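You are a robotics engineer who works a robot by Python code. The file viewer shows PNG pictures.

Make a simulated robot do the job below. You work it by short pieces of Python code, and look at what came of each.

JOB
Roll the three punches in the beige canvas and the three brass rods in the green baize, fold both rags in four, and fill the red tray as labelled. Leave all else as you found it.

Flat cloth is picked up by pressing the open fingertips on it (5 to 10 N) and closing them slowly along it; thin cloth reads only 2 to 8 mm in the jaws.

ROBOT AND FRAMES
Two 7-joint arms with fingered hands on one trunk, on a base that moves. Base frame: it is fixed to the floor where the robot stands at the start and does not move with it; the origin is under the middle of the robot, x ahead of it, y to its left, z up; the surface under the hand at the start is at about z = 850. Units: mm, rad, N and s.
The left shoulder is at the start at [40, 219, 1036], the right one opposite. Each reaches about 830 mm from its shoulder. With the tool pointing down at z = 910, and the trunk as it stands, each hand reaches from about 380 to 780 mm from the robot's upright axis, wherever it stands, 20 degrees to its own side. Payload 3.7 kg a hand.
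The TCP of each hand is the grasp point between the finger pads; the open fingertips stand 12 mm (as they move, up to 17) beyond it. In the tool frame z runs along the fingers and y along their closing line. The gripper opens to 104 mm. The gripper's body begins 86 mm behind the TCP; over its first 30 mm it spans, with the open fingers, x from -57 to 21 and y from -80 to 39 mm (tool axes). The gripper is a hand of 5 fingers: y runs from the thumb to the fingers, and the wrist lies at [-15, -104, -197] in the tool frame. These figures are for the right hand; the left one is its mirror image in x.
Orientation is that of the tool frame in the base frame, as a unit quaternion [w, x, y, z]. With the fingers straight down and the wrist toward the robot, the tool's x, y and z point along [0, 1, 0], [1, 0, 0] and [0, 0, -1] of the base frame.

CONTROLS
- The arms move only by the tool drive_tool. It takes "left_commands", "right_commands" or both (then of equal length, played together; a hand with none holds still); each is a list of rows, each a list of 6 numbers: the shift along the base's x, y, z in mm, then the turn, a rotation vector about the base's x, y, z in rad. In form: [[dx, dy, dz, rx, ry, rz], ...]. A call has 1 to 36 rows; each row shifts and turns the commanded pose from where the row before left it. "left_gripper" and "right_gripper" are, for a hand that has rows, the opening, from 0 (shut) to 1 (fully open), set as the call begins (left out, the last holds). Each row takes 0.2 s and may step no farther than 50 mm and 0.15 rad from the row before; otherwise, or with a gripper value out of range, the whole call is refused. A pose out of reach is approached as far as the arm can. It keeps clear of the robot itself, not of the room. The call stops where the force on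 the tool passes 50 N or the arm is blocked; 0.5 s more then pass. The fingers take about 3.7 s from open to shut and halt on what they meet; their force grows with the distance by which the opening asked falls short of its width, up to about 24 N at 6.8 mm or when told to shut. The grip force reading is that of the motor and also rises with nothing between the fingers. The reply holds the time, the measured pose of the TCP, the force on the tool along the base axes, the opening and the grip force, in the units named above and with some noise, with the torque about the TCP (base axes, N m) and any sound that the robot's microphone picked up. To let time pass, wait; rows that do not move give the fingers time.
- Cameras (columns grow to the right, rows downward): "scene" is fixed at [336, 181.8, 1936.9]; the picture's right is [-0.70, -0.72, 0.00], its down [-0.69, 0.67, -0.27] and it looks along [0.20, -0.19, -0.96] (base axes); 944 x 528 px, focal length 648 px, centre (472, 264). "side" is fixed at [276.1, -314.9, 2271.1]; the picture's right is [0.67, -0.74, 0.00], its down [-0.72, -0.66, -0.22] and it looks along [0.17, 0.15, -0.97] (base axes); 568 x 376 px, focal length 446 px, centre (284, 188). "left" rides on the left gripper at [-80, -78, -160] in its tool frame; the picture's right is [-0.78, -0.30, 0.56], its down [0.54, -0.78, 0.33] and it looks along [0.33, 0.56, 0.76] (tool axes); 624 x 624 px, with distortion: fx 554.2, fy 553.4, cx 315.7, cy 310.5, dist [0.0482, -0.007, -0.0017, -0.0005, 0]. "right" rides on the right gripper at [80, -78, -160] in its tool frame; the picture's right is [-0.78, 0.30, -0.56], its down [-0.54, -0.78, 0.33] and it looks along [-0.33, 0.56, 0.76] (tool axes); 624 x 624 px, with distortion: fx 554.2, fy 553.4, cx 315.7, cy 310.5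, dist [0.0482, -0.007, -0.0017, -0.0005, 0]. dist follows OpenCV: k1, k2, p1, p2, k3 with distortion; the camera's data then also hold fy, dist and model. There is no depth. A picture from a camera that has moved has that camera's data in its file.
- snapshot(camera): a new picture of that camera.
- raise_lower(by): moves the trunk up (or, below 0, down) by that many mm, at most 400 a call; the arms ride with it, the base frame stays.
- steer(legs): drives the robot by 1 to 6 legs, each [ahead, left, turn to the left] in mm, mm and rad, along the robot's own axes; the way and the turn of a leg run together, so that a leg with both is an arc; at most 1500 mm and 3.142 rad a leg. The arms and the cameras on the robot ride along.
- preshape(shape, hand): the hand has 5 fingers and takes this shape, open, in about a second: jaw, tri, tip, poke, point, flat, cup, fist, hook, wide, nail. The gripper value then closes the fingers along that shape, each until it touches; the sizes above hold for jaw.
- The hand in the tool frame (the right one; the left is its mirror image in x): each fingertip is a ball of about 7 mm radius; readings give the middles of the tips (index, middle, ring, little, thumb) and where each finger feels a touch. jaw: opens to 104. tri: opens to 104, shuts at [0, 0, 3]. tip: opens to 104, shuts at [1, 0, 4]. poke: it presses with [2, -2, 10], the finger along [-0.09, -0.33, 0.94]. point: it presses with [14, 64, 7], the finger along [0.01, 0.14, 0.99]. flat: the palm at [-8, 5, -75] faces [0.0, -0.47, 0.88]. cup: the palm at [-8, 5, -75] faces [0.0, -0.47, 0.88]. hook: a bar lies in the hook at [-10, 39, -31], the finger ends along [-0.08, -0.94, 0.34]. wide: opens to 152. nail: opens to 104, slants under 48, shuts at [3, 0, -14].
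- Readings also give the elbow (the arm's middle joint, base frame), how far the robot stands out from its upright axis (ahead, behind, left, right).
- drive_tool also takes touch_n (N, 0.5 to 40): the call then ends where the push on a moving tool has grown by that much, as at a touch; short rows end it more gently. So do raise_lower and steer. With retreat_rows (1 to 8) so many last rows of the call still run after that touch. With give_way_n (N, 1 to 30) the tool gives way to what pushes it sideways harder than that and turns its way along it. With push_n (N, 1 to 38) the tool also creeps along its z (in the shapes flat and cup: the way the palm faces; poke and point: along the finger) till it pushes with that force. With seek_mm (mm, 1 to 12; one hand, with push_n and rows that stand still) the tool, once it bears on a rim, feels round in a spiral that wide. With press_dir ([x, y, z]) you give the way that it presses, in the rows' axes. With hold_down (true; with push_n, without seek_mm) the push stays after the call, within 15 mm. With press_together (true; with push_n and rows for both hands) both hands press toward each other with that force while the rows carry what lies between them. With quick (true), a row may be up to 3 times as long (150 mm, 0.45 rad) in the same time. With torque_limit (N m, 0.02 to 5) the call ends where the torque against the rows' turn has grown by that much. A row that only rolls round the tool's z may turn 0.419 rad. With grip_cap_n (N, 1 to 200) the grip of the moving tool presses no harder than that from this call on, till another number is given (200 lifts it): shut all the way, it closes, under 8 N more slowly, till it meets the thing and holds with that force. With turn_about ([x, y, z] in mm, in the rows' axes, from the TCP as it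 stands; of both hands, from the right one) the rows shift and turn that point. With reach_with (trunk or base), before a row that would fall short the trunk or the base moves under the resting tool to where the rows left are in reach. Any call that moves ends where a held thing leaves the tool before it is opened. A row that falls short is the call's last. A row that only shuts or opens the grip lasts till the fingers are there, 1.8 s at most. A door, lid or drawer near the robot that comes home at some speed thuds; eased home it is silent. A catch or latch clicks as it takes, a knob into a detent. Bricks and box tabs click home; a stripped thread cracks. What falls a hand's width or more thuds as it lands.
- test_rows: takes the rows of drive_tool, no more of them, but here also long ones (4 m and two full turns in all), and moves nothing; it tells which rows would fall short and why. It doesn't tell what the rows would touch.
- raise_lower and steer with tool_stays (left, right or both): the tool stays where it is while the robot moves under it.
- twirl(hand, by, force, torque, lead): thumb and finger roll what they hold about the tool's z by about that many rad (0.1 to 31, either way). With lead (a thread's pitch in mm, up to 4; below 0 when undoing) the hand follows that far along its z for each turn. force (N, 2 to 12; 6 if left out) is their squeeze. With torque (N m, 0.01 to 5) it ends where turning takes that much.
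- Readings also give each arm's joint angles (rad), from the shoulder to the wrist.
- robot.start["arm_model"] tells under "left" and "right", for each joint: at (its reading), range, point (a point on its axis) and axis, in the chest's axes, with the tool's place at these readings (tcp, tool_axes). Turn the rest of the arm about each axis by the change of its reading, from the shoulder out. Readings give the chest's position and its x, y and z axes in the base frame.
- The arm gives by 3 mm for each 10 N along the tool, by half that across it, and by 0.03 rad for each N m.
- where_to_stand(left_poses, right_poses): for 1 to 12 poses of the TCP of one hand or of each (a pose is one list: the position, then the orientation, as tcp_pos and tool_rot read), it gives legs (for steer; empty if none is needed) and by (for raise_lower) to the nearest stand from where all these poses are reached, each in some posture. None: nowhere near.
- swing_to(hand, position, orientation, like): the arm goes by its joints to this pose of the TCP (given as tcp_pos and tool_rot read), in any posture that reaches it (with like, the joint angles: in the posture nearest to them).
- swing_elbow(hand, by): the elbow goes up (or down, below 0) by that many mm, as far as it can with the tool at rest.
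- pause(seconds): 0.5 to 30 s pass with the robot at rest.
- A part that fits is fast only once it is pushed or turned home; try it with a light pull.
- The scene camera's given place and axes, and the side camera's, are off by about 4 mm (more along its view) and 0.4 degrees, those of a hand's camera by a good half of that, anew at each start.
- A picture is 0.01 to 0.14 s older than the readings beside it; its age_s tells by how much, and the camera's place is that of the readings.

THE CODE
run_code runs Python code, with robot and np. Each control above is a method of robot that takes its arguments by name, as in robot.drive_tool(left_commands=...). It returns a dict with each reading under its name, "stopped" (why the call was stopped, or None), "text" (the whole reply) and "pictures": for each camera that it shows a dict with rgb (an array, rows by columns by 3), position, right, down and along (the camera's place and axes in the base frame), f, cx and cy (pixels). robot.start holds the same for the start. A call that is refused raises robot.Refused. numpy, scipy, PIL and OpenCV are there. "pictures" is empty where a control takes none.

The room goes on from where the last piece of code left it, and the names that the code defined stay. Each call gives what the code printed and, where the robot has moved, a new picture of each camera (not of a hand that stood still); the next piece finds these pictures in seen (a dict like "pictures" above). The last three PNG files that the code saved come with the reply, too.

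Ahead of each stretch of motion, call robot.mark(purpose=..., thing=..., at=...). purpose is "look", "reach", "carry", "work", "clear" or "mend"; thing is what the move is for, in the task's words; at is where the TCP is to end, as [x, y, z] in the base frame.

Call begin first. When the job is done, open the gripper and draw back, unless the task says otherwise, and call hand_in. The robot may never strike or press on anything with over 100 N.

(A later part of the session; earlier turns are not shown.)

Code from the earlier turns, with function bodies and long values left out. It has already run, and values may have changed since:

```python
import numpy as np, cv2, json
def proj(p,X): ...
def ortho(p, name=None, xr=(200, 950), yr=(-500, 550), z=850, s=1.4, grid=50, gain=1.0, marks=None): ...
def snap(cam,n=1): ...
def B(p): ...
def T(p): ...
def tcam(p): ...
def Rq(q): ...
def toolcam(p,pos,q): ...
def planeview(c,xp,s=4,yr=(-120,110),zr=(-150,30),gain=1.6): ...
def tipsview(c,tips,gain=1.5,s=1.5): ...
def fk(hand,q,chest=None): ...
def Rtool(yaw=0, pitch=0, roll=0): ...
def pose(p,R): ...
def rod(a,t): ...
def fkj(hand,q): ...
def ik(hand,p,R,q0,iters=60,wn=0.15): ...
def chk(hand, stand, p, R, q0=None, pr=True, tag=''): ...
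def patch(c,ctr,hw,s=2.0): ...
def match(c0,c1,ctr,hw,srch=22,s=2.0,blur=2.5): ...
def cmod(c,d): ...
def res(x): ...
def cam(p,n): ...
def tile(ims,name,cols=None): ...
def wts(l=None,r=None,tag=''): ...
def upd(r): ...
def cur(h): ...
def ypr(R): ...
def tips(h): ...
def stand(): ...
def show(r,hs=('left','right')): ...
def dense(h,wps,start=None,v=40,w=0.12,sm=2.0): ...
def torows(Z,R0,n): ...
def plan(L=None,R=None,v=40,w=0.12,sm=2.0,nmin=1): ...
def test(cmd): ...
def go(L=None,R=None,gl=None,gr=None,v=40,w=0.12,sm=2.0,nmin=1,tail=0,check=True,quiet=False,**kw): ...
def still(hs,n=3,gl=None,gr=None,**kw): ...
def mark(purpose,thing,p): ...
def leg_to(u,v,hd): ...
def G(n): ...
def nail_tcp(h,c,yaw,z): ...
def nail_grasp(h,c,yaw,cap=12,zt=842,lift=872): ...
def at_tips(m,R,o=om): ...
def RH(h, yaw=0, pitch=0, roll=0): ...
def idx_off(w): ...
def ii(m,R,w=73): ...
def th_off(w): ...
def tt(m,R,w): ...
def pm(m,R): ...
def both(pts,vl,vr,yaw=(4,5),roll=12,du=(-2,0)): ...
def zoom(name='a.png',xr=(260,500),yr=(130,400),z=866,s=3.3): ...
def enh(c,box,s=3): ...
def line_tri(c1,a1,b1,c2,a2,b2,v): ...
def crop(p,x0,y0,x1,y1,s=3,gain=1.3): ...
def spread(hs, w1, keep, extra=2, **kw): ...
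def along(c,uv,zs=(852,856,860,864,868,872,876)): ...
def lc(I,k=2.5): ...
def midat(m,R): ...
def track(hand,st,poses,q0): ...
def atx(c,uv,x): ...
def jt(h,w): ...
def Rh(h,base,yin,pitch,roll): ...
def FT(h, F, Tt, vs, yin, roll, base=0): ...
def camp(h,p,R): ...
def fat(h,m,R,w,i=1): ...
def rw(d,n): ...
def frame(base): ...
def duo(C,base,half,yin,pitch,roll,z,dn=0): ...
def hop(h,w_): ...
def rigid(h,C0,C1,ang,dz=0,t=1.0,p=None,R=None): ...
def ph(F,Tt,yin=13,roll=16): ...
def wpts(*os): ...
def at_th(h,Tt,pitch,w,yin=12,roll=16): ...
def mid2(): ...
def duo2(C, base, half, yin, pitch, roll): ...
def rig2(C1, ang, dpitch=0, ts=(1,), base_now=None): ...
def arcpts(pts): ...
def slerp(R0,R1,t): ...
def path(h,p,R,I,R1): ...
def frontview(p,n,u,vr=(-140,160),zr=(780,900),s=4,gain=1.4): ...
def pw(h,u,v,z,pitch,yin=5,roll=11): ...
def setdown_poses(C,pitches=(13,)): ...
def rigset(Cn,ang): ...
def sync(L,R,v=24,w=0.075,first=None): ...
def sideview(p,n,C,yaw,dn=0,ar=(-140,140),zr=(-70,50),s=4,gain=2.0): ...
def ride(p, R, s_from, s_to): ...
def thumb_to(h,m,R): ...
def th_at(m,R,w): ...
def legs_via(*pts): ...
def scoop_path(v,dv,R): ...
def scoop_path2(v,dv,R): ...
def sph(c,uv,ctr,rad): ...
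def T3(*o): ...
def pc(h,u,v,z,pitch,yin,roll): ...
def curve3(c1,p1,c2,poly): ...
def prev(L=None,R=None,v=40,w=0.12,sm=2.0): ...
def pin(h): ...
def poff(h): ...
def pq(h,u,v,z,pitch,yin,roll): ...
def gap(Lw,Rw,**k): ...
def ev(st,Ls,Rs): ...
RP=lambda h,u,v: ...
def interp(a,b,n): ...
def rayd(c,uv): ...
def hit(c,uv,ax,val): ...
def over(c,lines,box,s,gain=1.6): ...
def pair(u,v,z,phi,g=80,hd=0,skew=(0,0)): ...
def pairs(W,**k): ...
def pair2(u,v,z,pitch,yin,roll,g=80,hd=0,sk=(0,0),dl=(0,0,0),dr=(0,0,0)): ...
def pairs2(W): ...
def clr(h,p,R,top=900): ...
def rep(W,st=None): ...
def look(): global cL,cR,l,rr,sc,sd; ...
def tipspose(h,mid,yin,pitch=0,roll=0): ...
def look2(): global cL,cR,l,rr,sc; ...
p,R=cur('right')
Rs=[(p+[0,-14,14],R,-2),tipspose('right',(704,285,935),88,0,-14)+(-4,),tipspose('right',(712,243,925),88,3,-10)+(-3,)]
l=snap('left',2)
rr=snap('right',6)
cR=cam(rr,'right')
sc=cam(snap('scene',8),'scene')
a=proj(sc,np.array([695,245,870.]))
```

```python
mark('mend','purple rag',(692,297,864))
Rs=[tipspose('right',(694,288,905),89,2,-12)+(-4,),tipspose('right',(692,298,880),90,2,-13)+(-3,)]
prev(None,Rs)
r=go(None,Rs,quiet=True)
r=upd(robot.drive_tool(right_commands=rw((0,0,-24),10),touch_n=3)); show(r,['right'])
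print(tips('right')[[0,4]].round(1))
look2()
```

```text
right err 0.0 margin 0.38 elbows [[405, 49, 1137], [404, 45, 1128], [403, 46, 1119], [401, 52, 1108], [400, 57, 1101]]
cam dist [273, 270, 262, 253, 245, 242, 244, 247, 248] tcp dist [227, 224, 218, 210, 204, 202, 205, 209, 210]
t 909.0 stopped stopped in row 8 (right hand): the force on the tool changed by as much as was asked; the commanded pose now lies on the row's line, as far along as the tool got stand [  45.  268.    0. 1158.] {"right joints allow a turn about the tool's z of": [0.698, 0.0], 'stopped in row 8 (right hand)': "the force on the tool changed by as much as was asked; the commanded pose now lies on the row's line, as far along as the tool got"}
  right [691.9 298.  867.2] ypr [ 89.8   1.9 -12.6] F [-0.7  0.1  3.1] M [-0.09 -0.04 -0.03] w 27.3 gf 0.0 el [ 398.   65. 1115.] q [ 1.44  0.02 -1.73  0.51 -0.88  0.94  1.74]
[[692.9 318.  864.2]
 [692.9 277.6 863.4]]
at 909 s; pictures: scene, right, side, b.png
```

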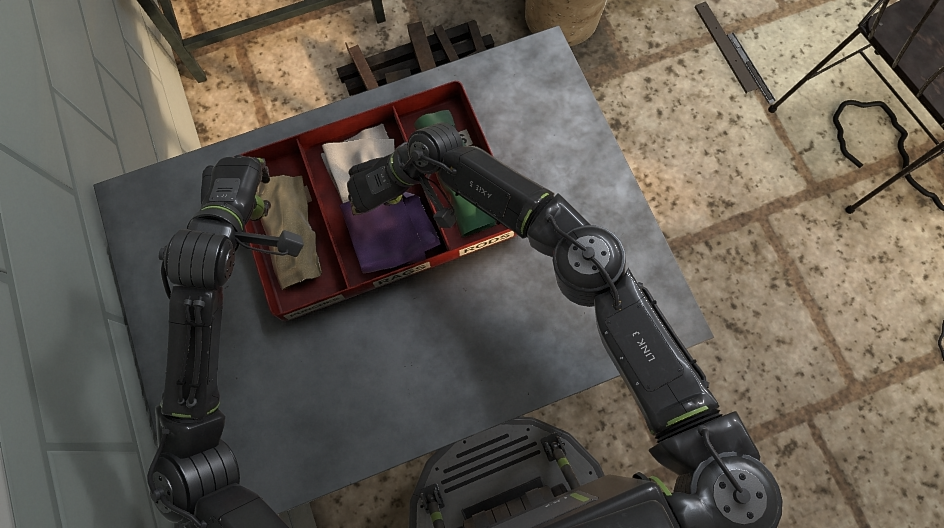

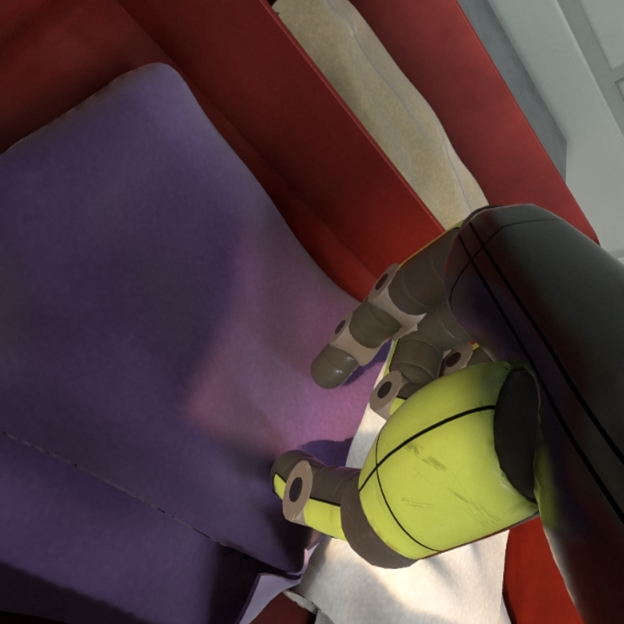

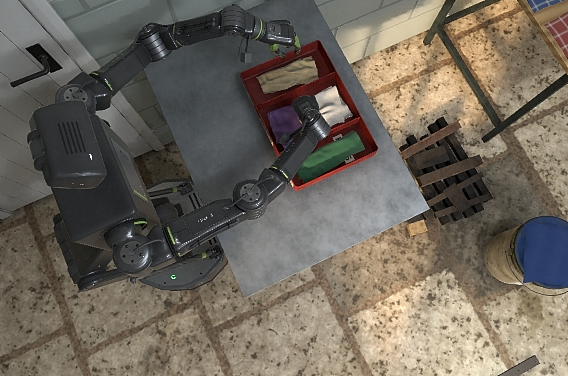

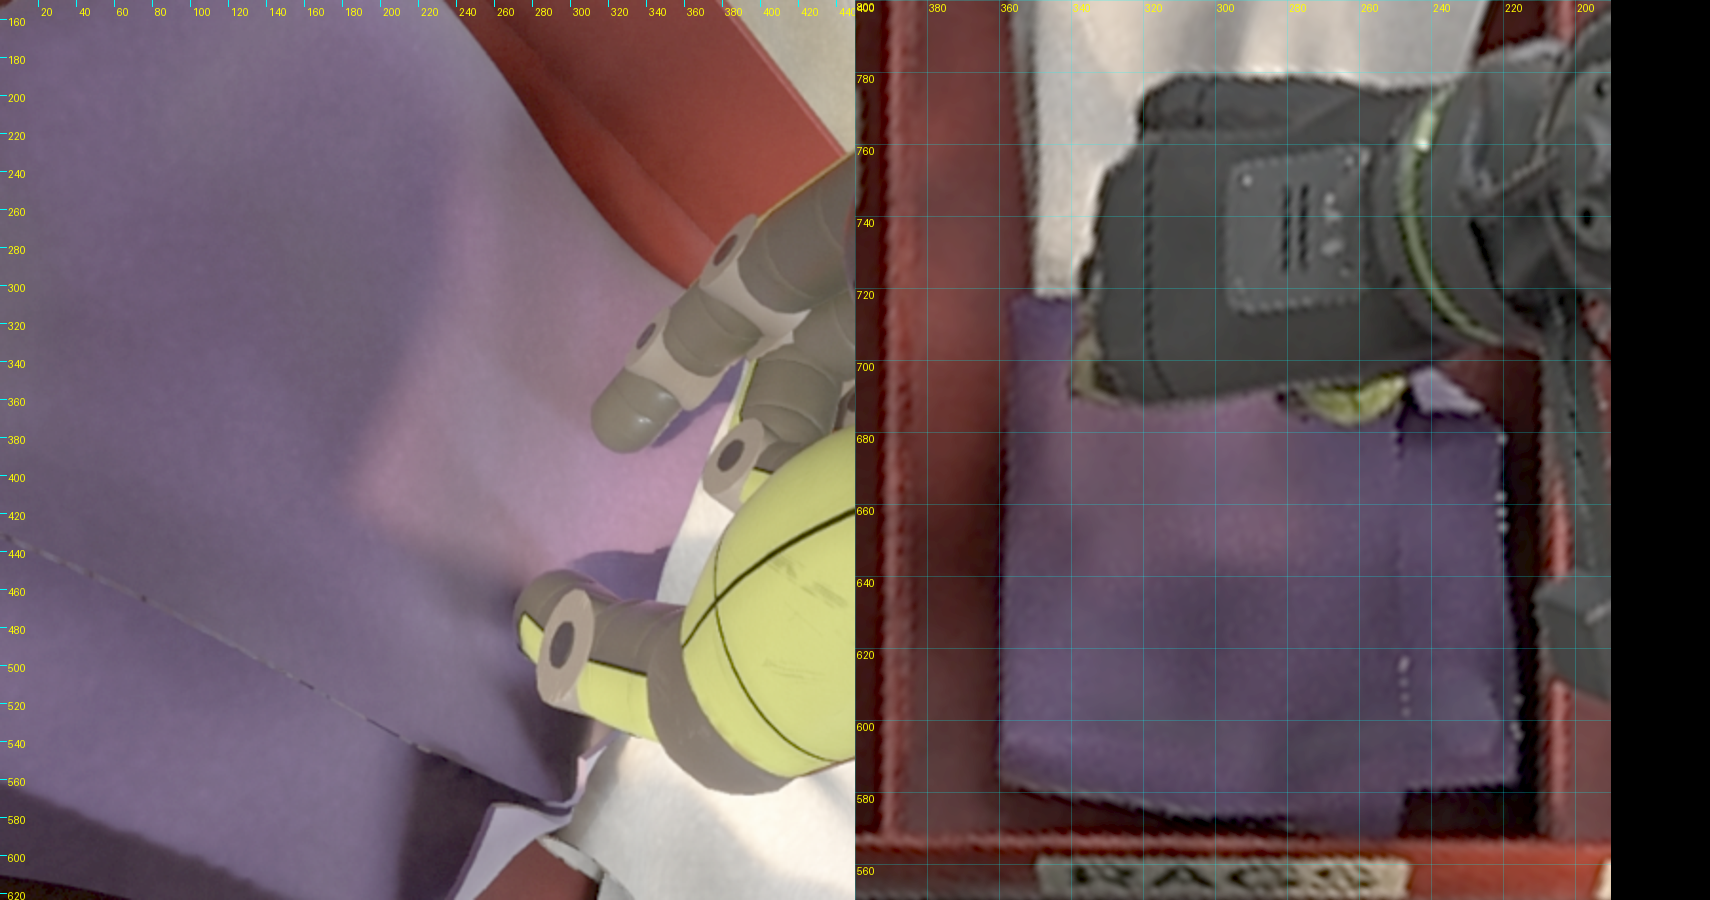

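```python
rv=B(np.array([-np.radians(1.6),0,0]))
r=upd(robot.drive_tool(right_commands=[[0,0,0]+list(map(float,rv/2))]*2+[[0.]*6]*2,push_n=5.5,press_dir=[0,0,-1])); show(r,['right']); print(tips('right')[[0,4]].round(1))
r=upd(robot.drive_tool(right_commands=[[0.]*6]*8,right_gripper=0,push_n=5.5,press_dir=[0,0,-1])); show(r,['right']); print(tips('right')[[0,4]].round(1))
look2()
```

```text
t 910.2 stopped None stand [  45.  268.    0. 1158.] {'left_mean force': [-0.26, -0.01, -0.57], 'right_mean force': [-0.79, 0.42, 4.05], "right joints allow a turn about the tool's z of": [0.698, 0.0]}
  right [692.6 298.  866.4] ypr [ 89.7   0.1 -13. ] F [-0.8  0.2  4.1] M [-0.07 -0.08 -0.04] w 27.6 gf 0.0 el [ 398.   70. 1117.] q [ 1.45  0.   -1.75  0.5  -0.9   0.94  1.76]
[[693.6 317.9 862.8]
 [693.5 276.8 863.9]]
t 913.6 stopped None stand [  45.  268.    0. 1158.] {'left_mean force': [-0.33, -0.1, -0.57], 'right_mean force': [-0.29, -0.29, 5.25], "right joints allow a turn about the tool's z of": [0.698, 0.0]}
  right [693.  297.8 866.8] ypr [ 89.7   0.2 -12.9] F [-0.1 -0.3  5.3] M [-0.04 -0.08 -0.04] w 0.0 gf 14.6 el [ 398.   70. 1117.] q [ 1.45  0.   -1.75  0.5  -0.9   0.94  1.76]
[[692.2 302.4 863.2]
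 [693.6 288.2 863. ]]
at 914 s; pictures: scene, right, side, b.png
```

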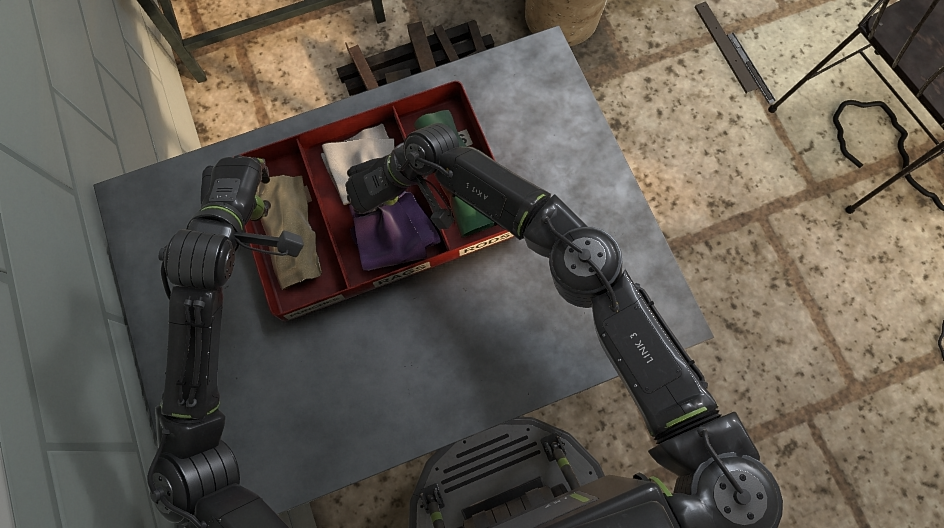

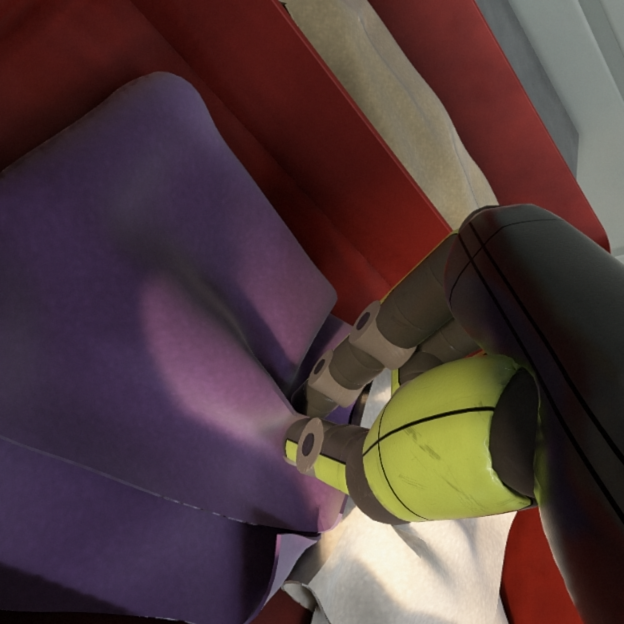

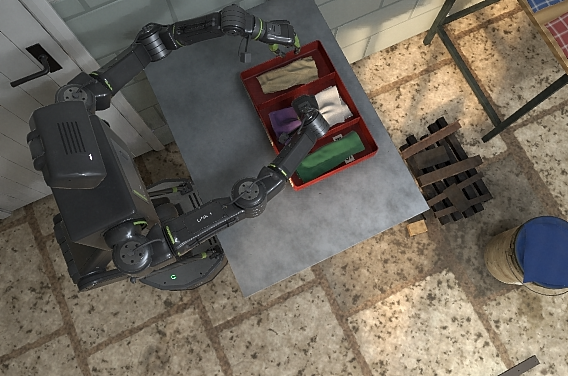

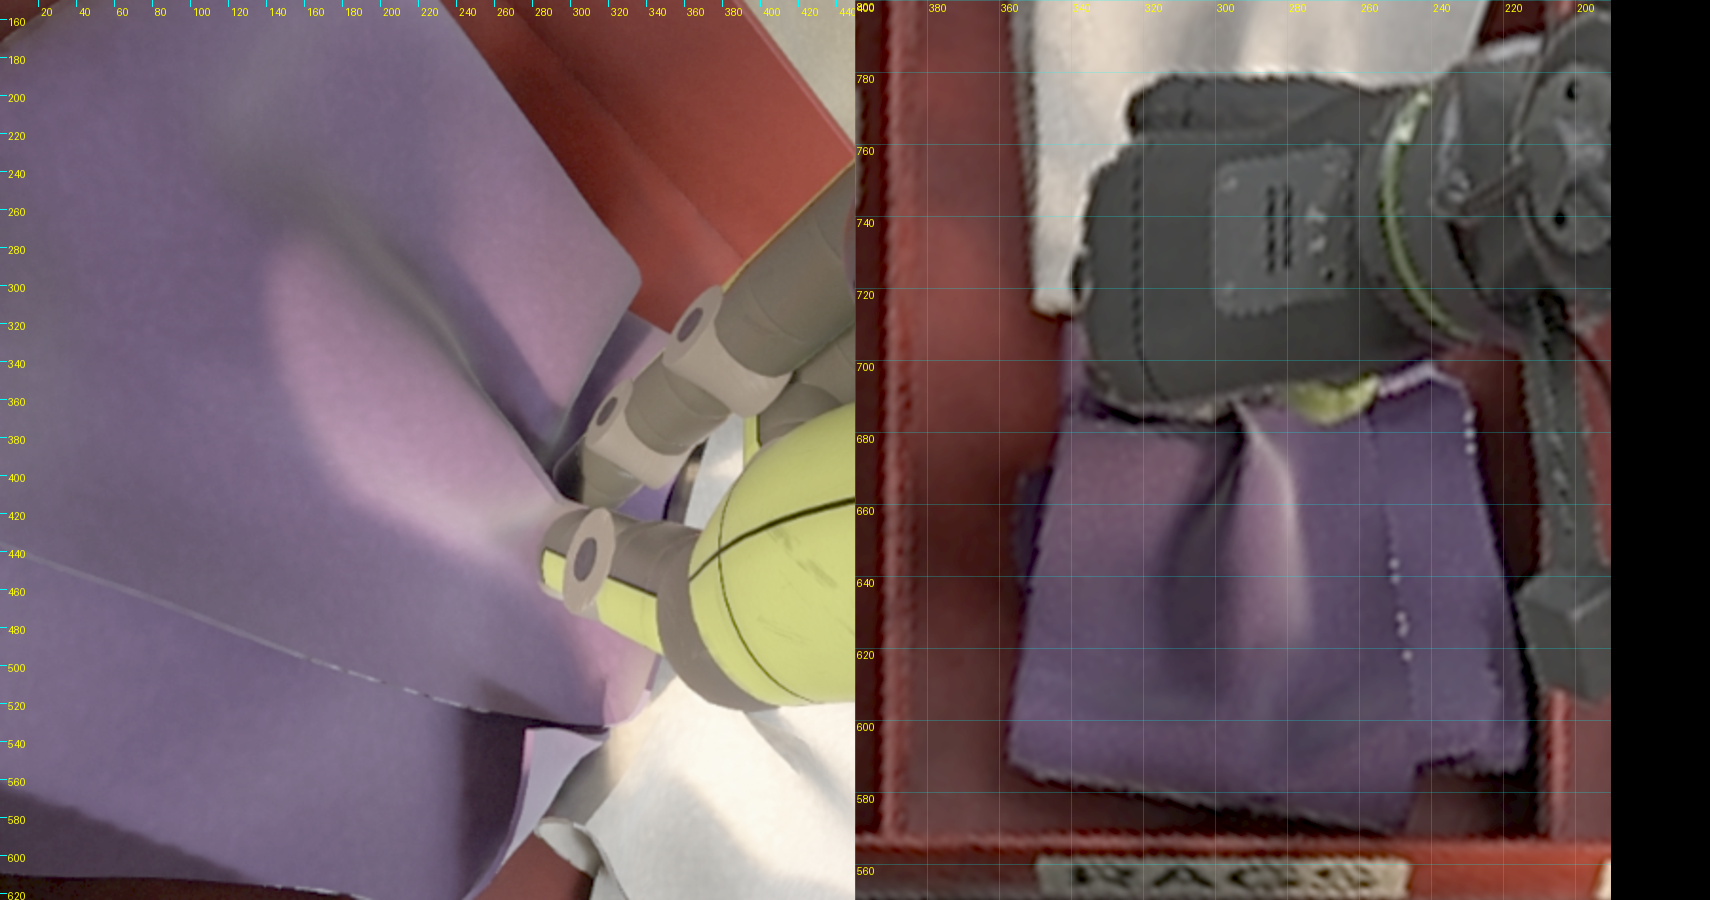

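```python
R=cur('right')[1]
P=lambda u,v,z:(np.array([u,v,z],float)-R@poff('right'),R)
print(pin('right'))
Rs=[P(690,296,886)+(8,),P(672,296,899)+(8,),P(647,296,897)+(8,),P(648,296,880)+(6,)]
r=go(None,Rs)
look2()
```

```text
[692.89651234 295.30273903 863.11707673]
t 916.8 stopped None stand [  45.  268.    0. 1158.] {"right joints allow a turn about the tool's z of": [0.524, -0.524]}
  right [646.7 298.4 881.3] ypr [ 89.8   0.4 -12.6] F [-0.5 -0.4  1. ] M [-0.   -0.08 -0.03] w 0.0 gf 13.8 el [ 397.    6. 1146.] q [ 1.55  0.2  -1.84  0.99 -0.98  0.77  2.04]
at 917 s; pictures: scene, right, side, b.png
```

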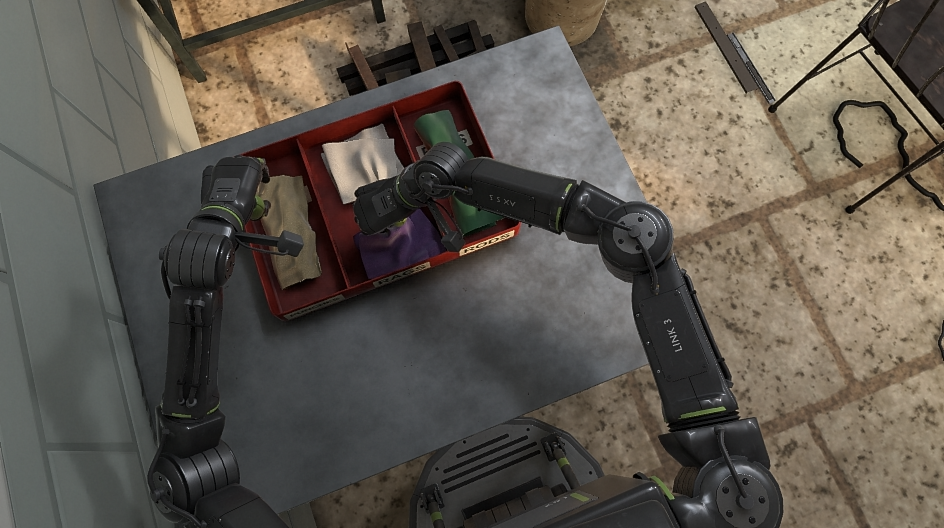

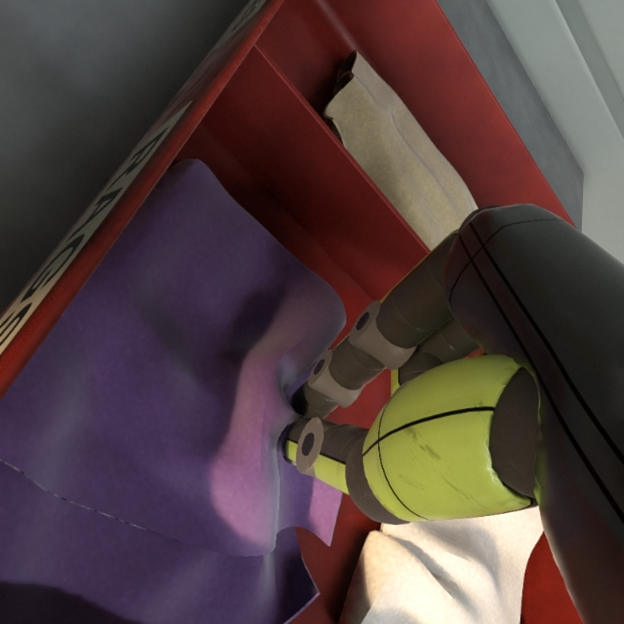

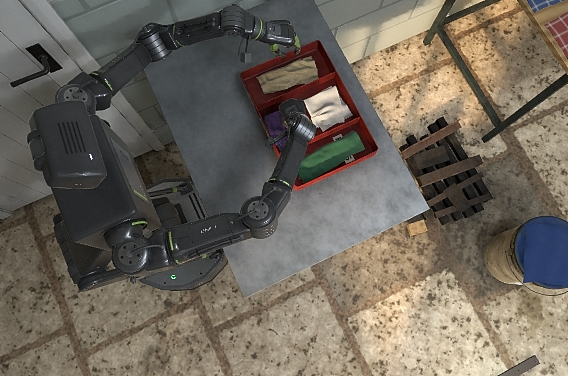

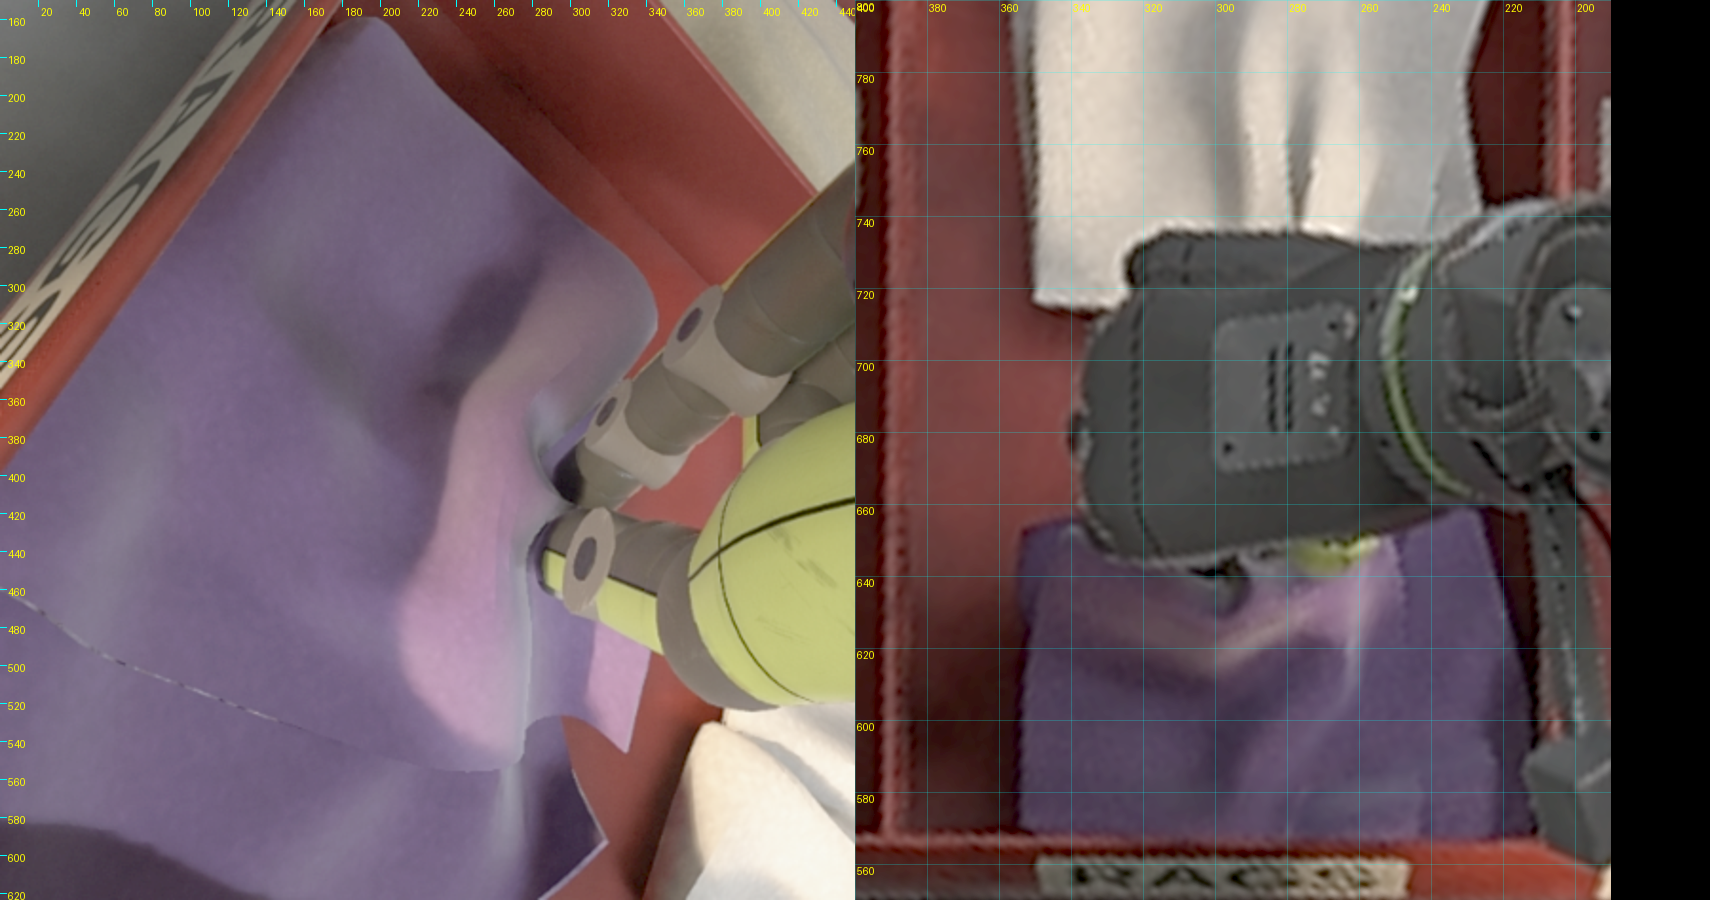

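```python
r=upd(robot.drive_tool(right_commands=rw((-5,0,-4),1)+rw((0,0,-12),6),touch_n=2)); show(r,['right']); print(pin('right'))
r=upd(robot.drive_tool(right_commands=rw((44,0,0),7))); show(r,['right']); print(pin('right'))
look2()
```

```text
t 918.8 stopped stopped in row 7 (right hand): the force on the tool changed by as much as was asked; the commanded pose now lies on the row's line, as far along as the tool got stand [  45.  268.    0. 1158.] {"right joints allow a turn about the tool's z of": [0.524, -0.524], 'stopped in row 7 (right hand)': "the force on the tool changed by as much as was asked; the commanded pose now lies on the row's line, as far along as the tool got"}
  right [640.9 298.5 869. ] ypr [ 89.8   0.4 -12.5] F [-0.1 -0.5  1.8] M [ 0.01 -0.05 -0.01] w 0.0 gf 13.5 el [ 397.    3. 1141.] q [ 1.53  0.21 -1.85  1.02 -0.99  0.74  2.04]
[640.46224135 296.72168227 865.04678477]
t 920.7 stopped None stand [  45.  268.    0. 1158.] {"right joints allow a turn about the tool's z of": [0.524, 0.0]}
  right [685.7 298.5 869. ] ypr [ 89.8   0.4 -12.5] F [-0.7  0.4  2.6] M [-0.14 -0.06 -0.03] w 0.0 gf 14.6 el [ 399.   58. 1121.] q [ 1.46  0.04 -1.75  0.59 -0.91  0.92  1.81]
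[685.27137992 296.75486204 865.04678477]
at 921 s; pictures: scene, right, side, b.png
```

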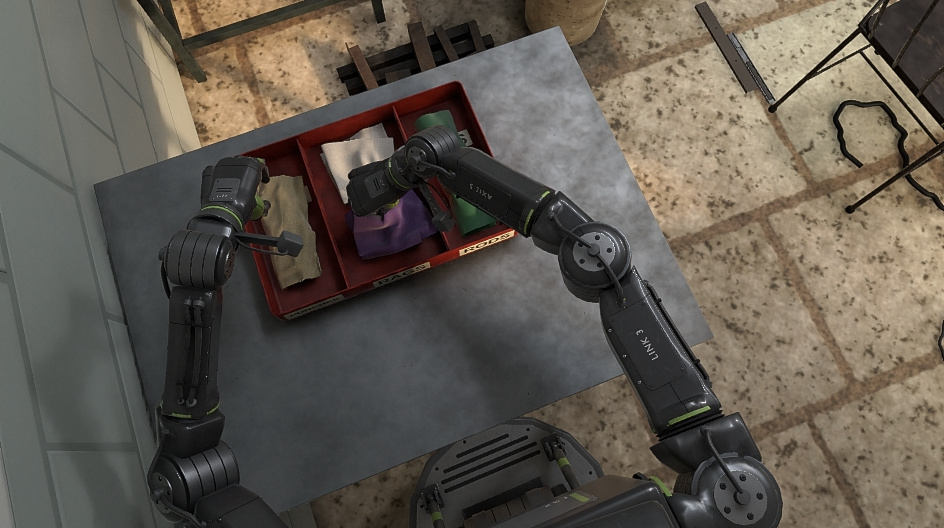

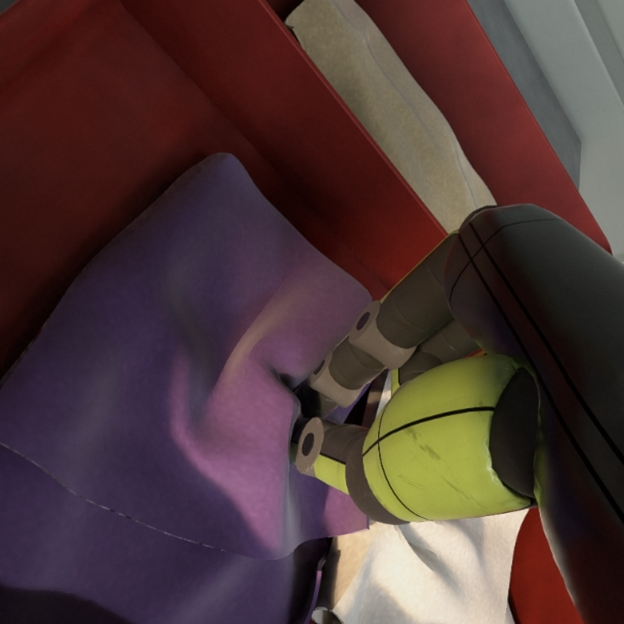

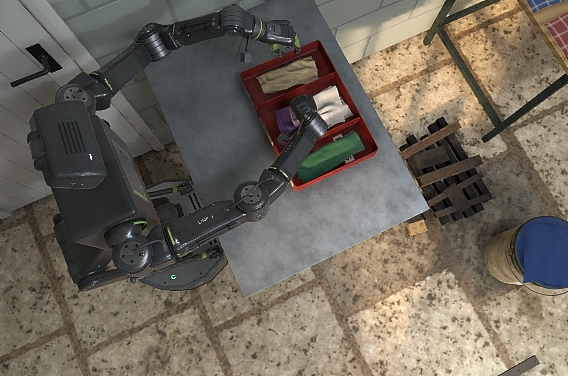

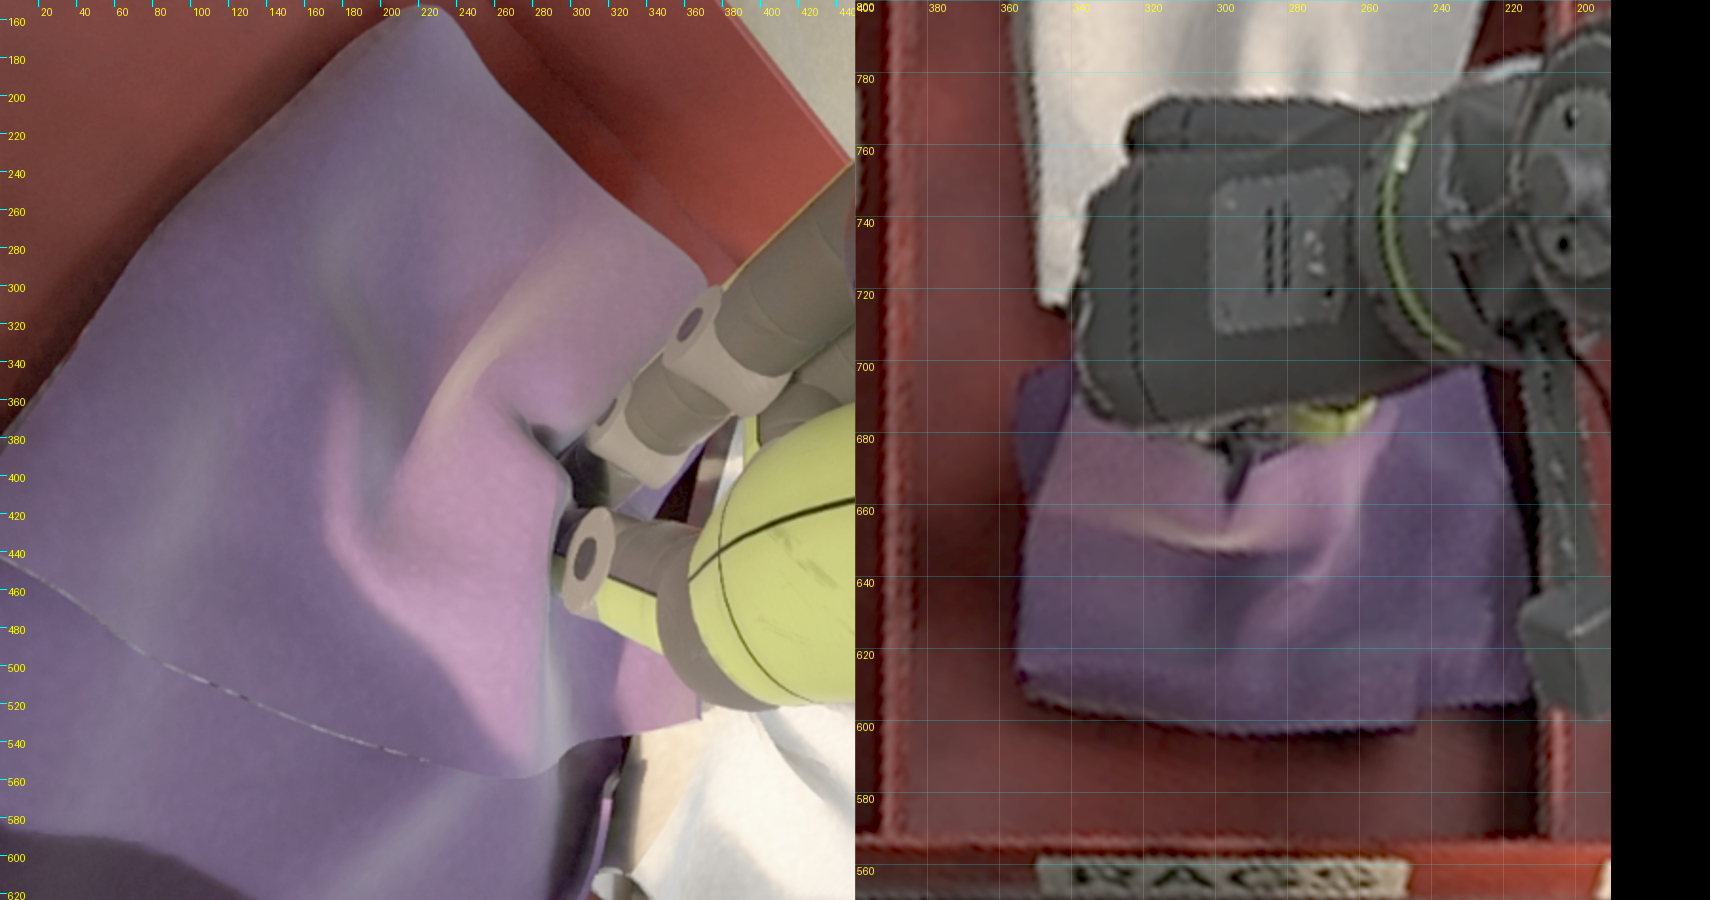

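```python
def PR(u,z,roll,v=296,yin=90,pitch=0):
    R=RH('right',yin,pitch,roll); return (np.array([u,v,z],float)-R@poff('right'),R)
Rs=[PR(682,895,-20)+(9,),PR(655,943,-36)+(11,),PR(615,967,-50)+(11,),PR(586,966,-56)+(10,),PR(582,956,-56)+(7,)]
prev(None,Rs)
r=go(None,Rs,w=0.07)
look2()
```

```text
right err 0.0 margin 0.17 elbows [[401, 57, 1110], [400, 3, 1120], [382, -49, 1092], [329, -29, 967], [292, -15, 924]]
cam dist [250, 246, 241, 242, 248, 263, 282, 303, 311] tcp dist [220, 211, 197, 185, 177, 178, 185, 198, 204]
t 925.6 stopped None stand [  45.  268.    0. 1158.] {"right joints allow a turn about the tool's z of": [0.175, -3.316]}
  right [579.7 297.8 958.1] ypr [ 90.1   0.  -56.2] F [-0.1 -0.6  0.7] M [0.01 0.05 0.07] w 0.0 gf 14.0 el [ 351.  -91. 1059.] q [ 1.2   0.53 -1.4   1.96 -2.69  0.84  2.89]
at 926 s; pictures: scene, right, side, b.png
```

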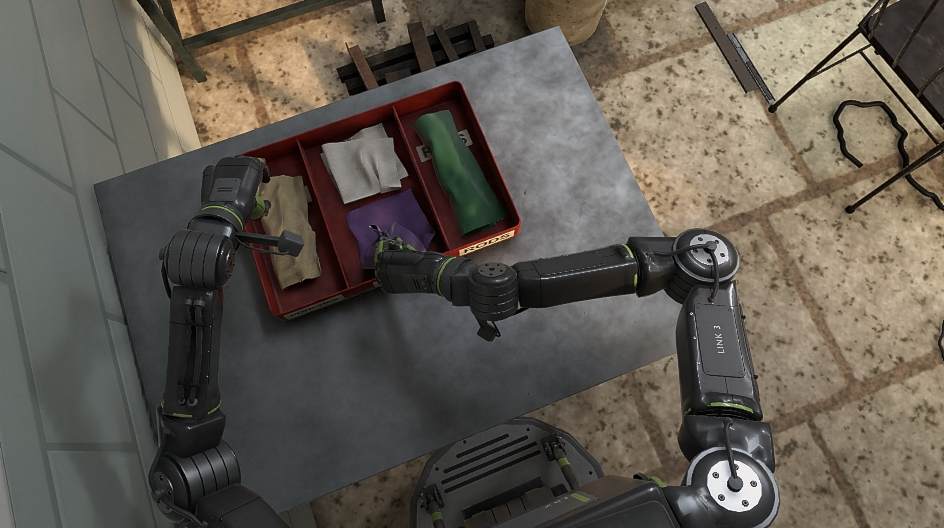

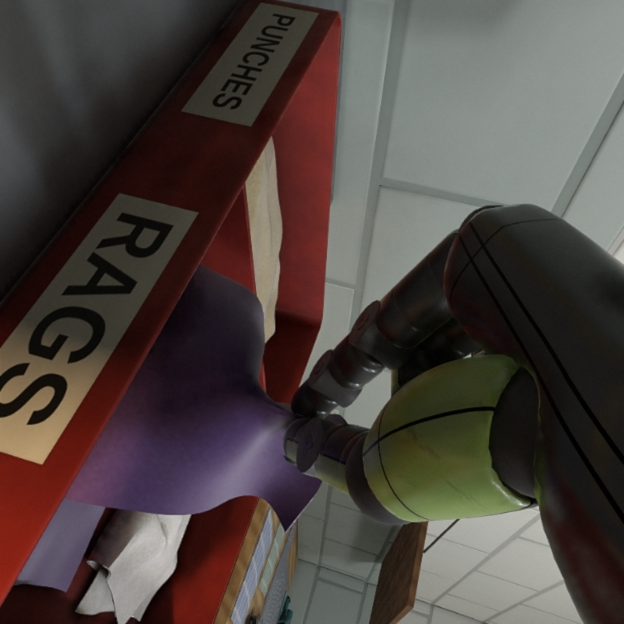

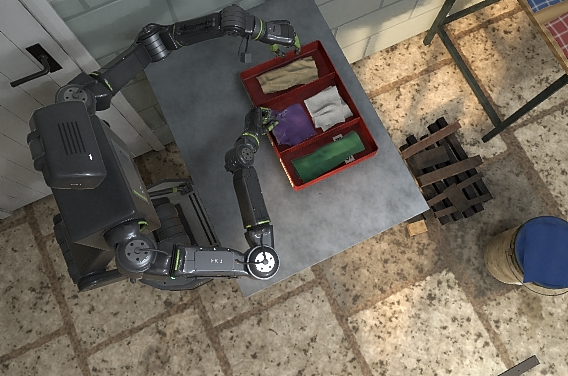

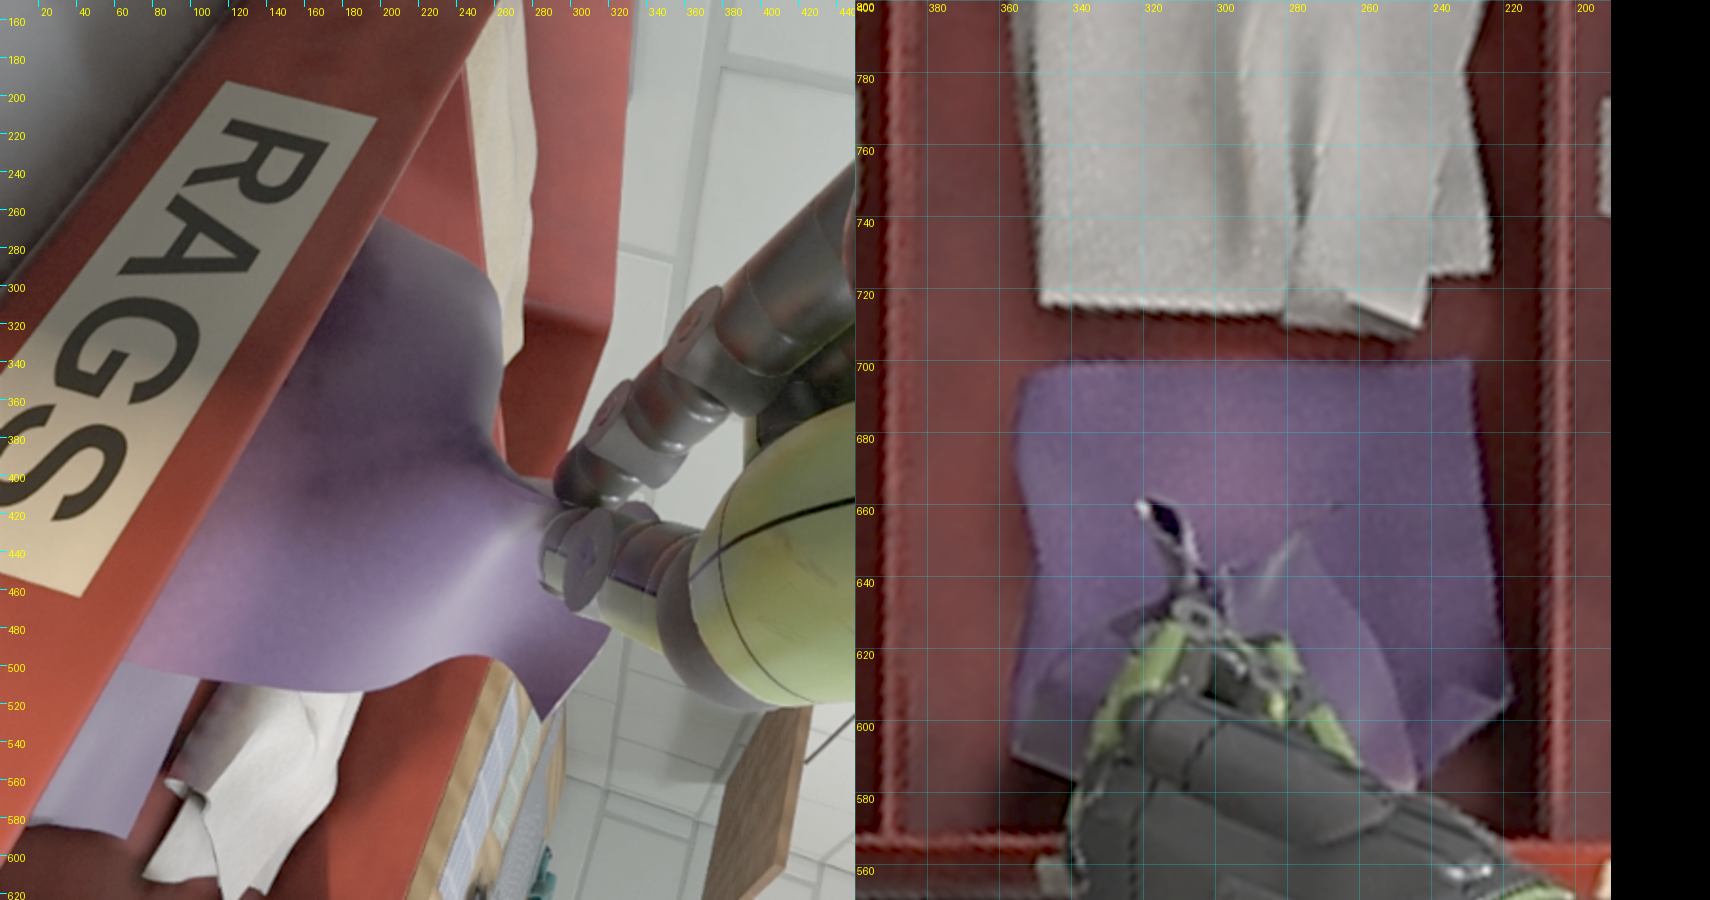

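```python
Rs=[PR(610,944,-56)+(8,),PR(638,922,-56)+(8,),PR(654,901,-55)+(7,)]
prev(None,Rs)
print([np.round(camp('right',*x[:2])) for x in Rs])
r=go(None,Rs,w=0.07)
look2()
sd=cam(snap('side',4),'side')
tile([crop(l,380,250,624,624,2.4,1.6),ortho(sd,None,xr=(550,800),yr=(190,400),z=864,s=3.6,grid=20,gain=1.7)],'a.png',2)
```

```text
right err 0.0 margin 0.18 elbows [[297, -25, 931], [296, -14, 927], [301, -13, 931], [305, -10, 934], [308, -9, 937]]
cam dist [312, 310, 307, 305, 306, 308, 311, 315, 317] tcp dist [204, 201, 196, 193, 192, 192, 195, 199, 201]
[array([431., 219., 970.]), array([459., 219., 948.]), array([475., 219., 931.])]
t 929.1 stopped None stand [  45.  268.    0. 1157.] {"right joints allow a turn about the tool's z of": [0.349, -4.538]}
  right [651.7 297.4 904.7] ypr [ 89.7   0.  -55. ] F [-0.5 -0.6  1.1] M [-0.    0.06  0.04] w 0.0 gf 13.3 el [ 341.  -55. 1005.] q [ 1.01  0.4  -1.21  1.6  -2.57  0.68  2.52]
at 929 s; pictures: scene, right, side, b.png, a.png
```

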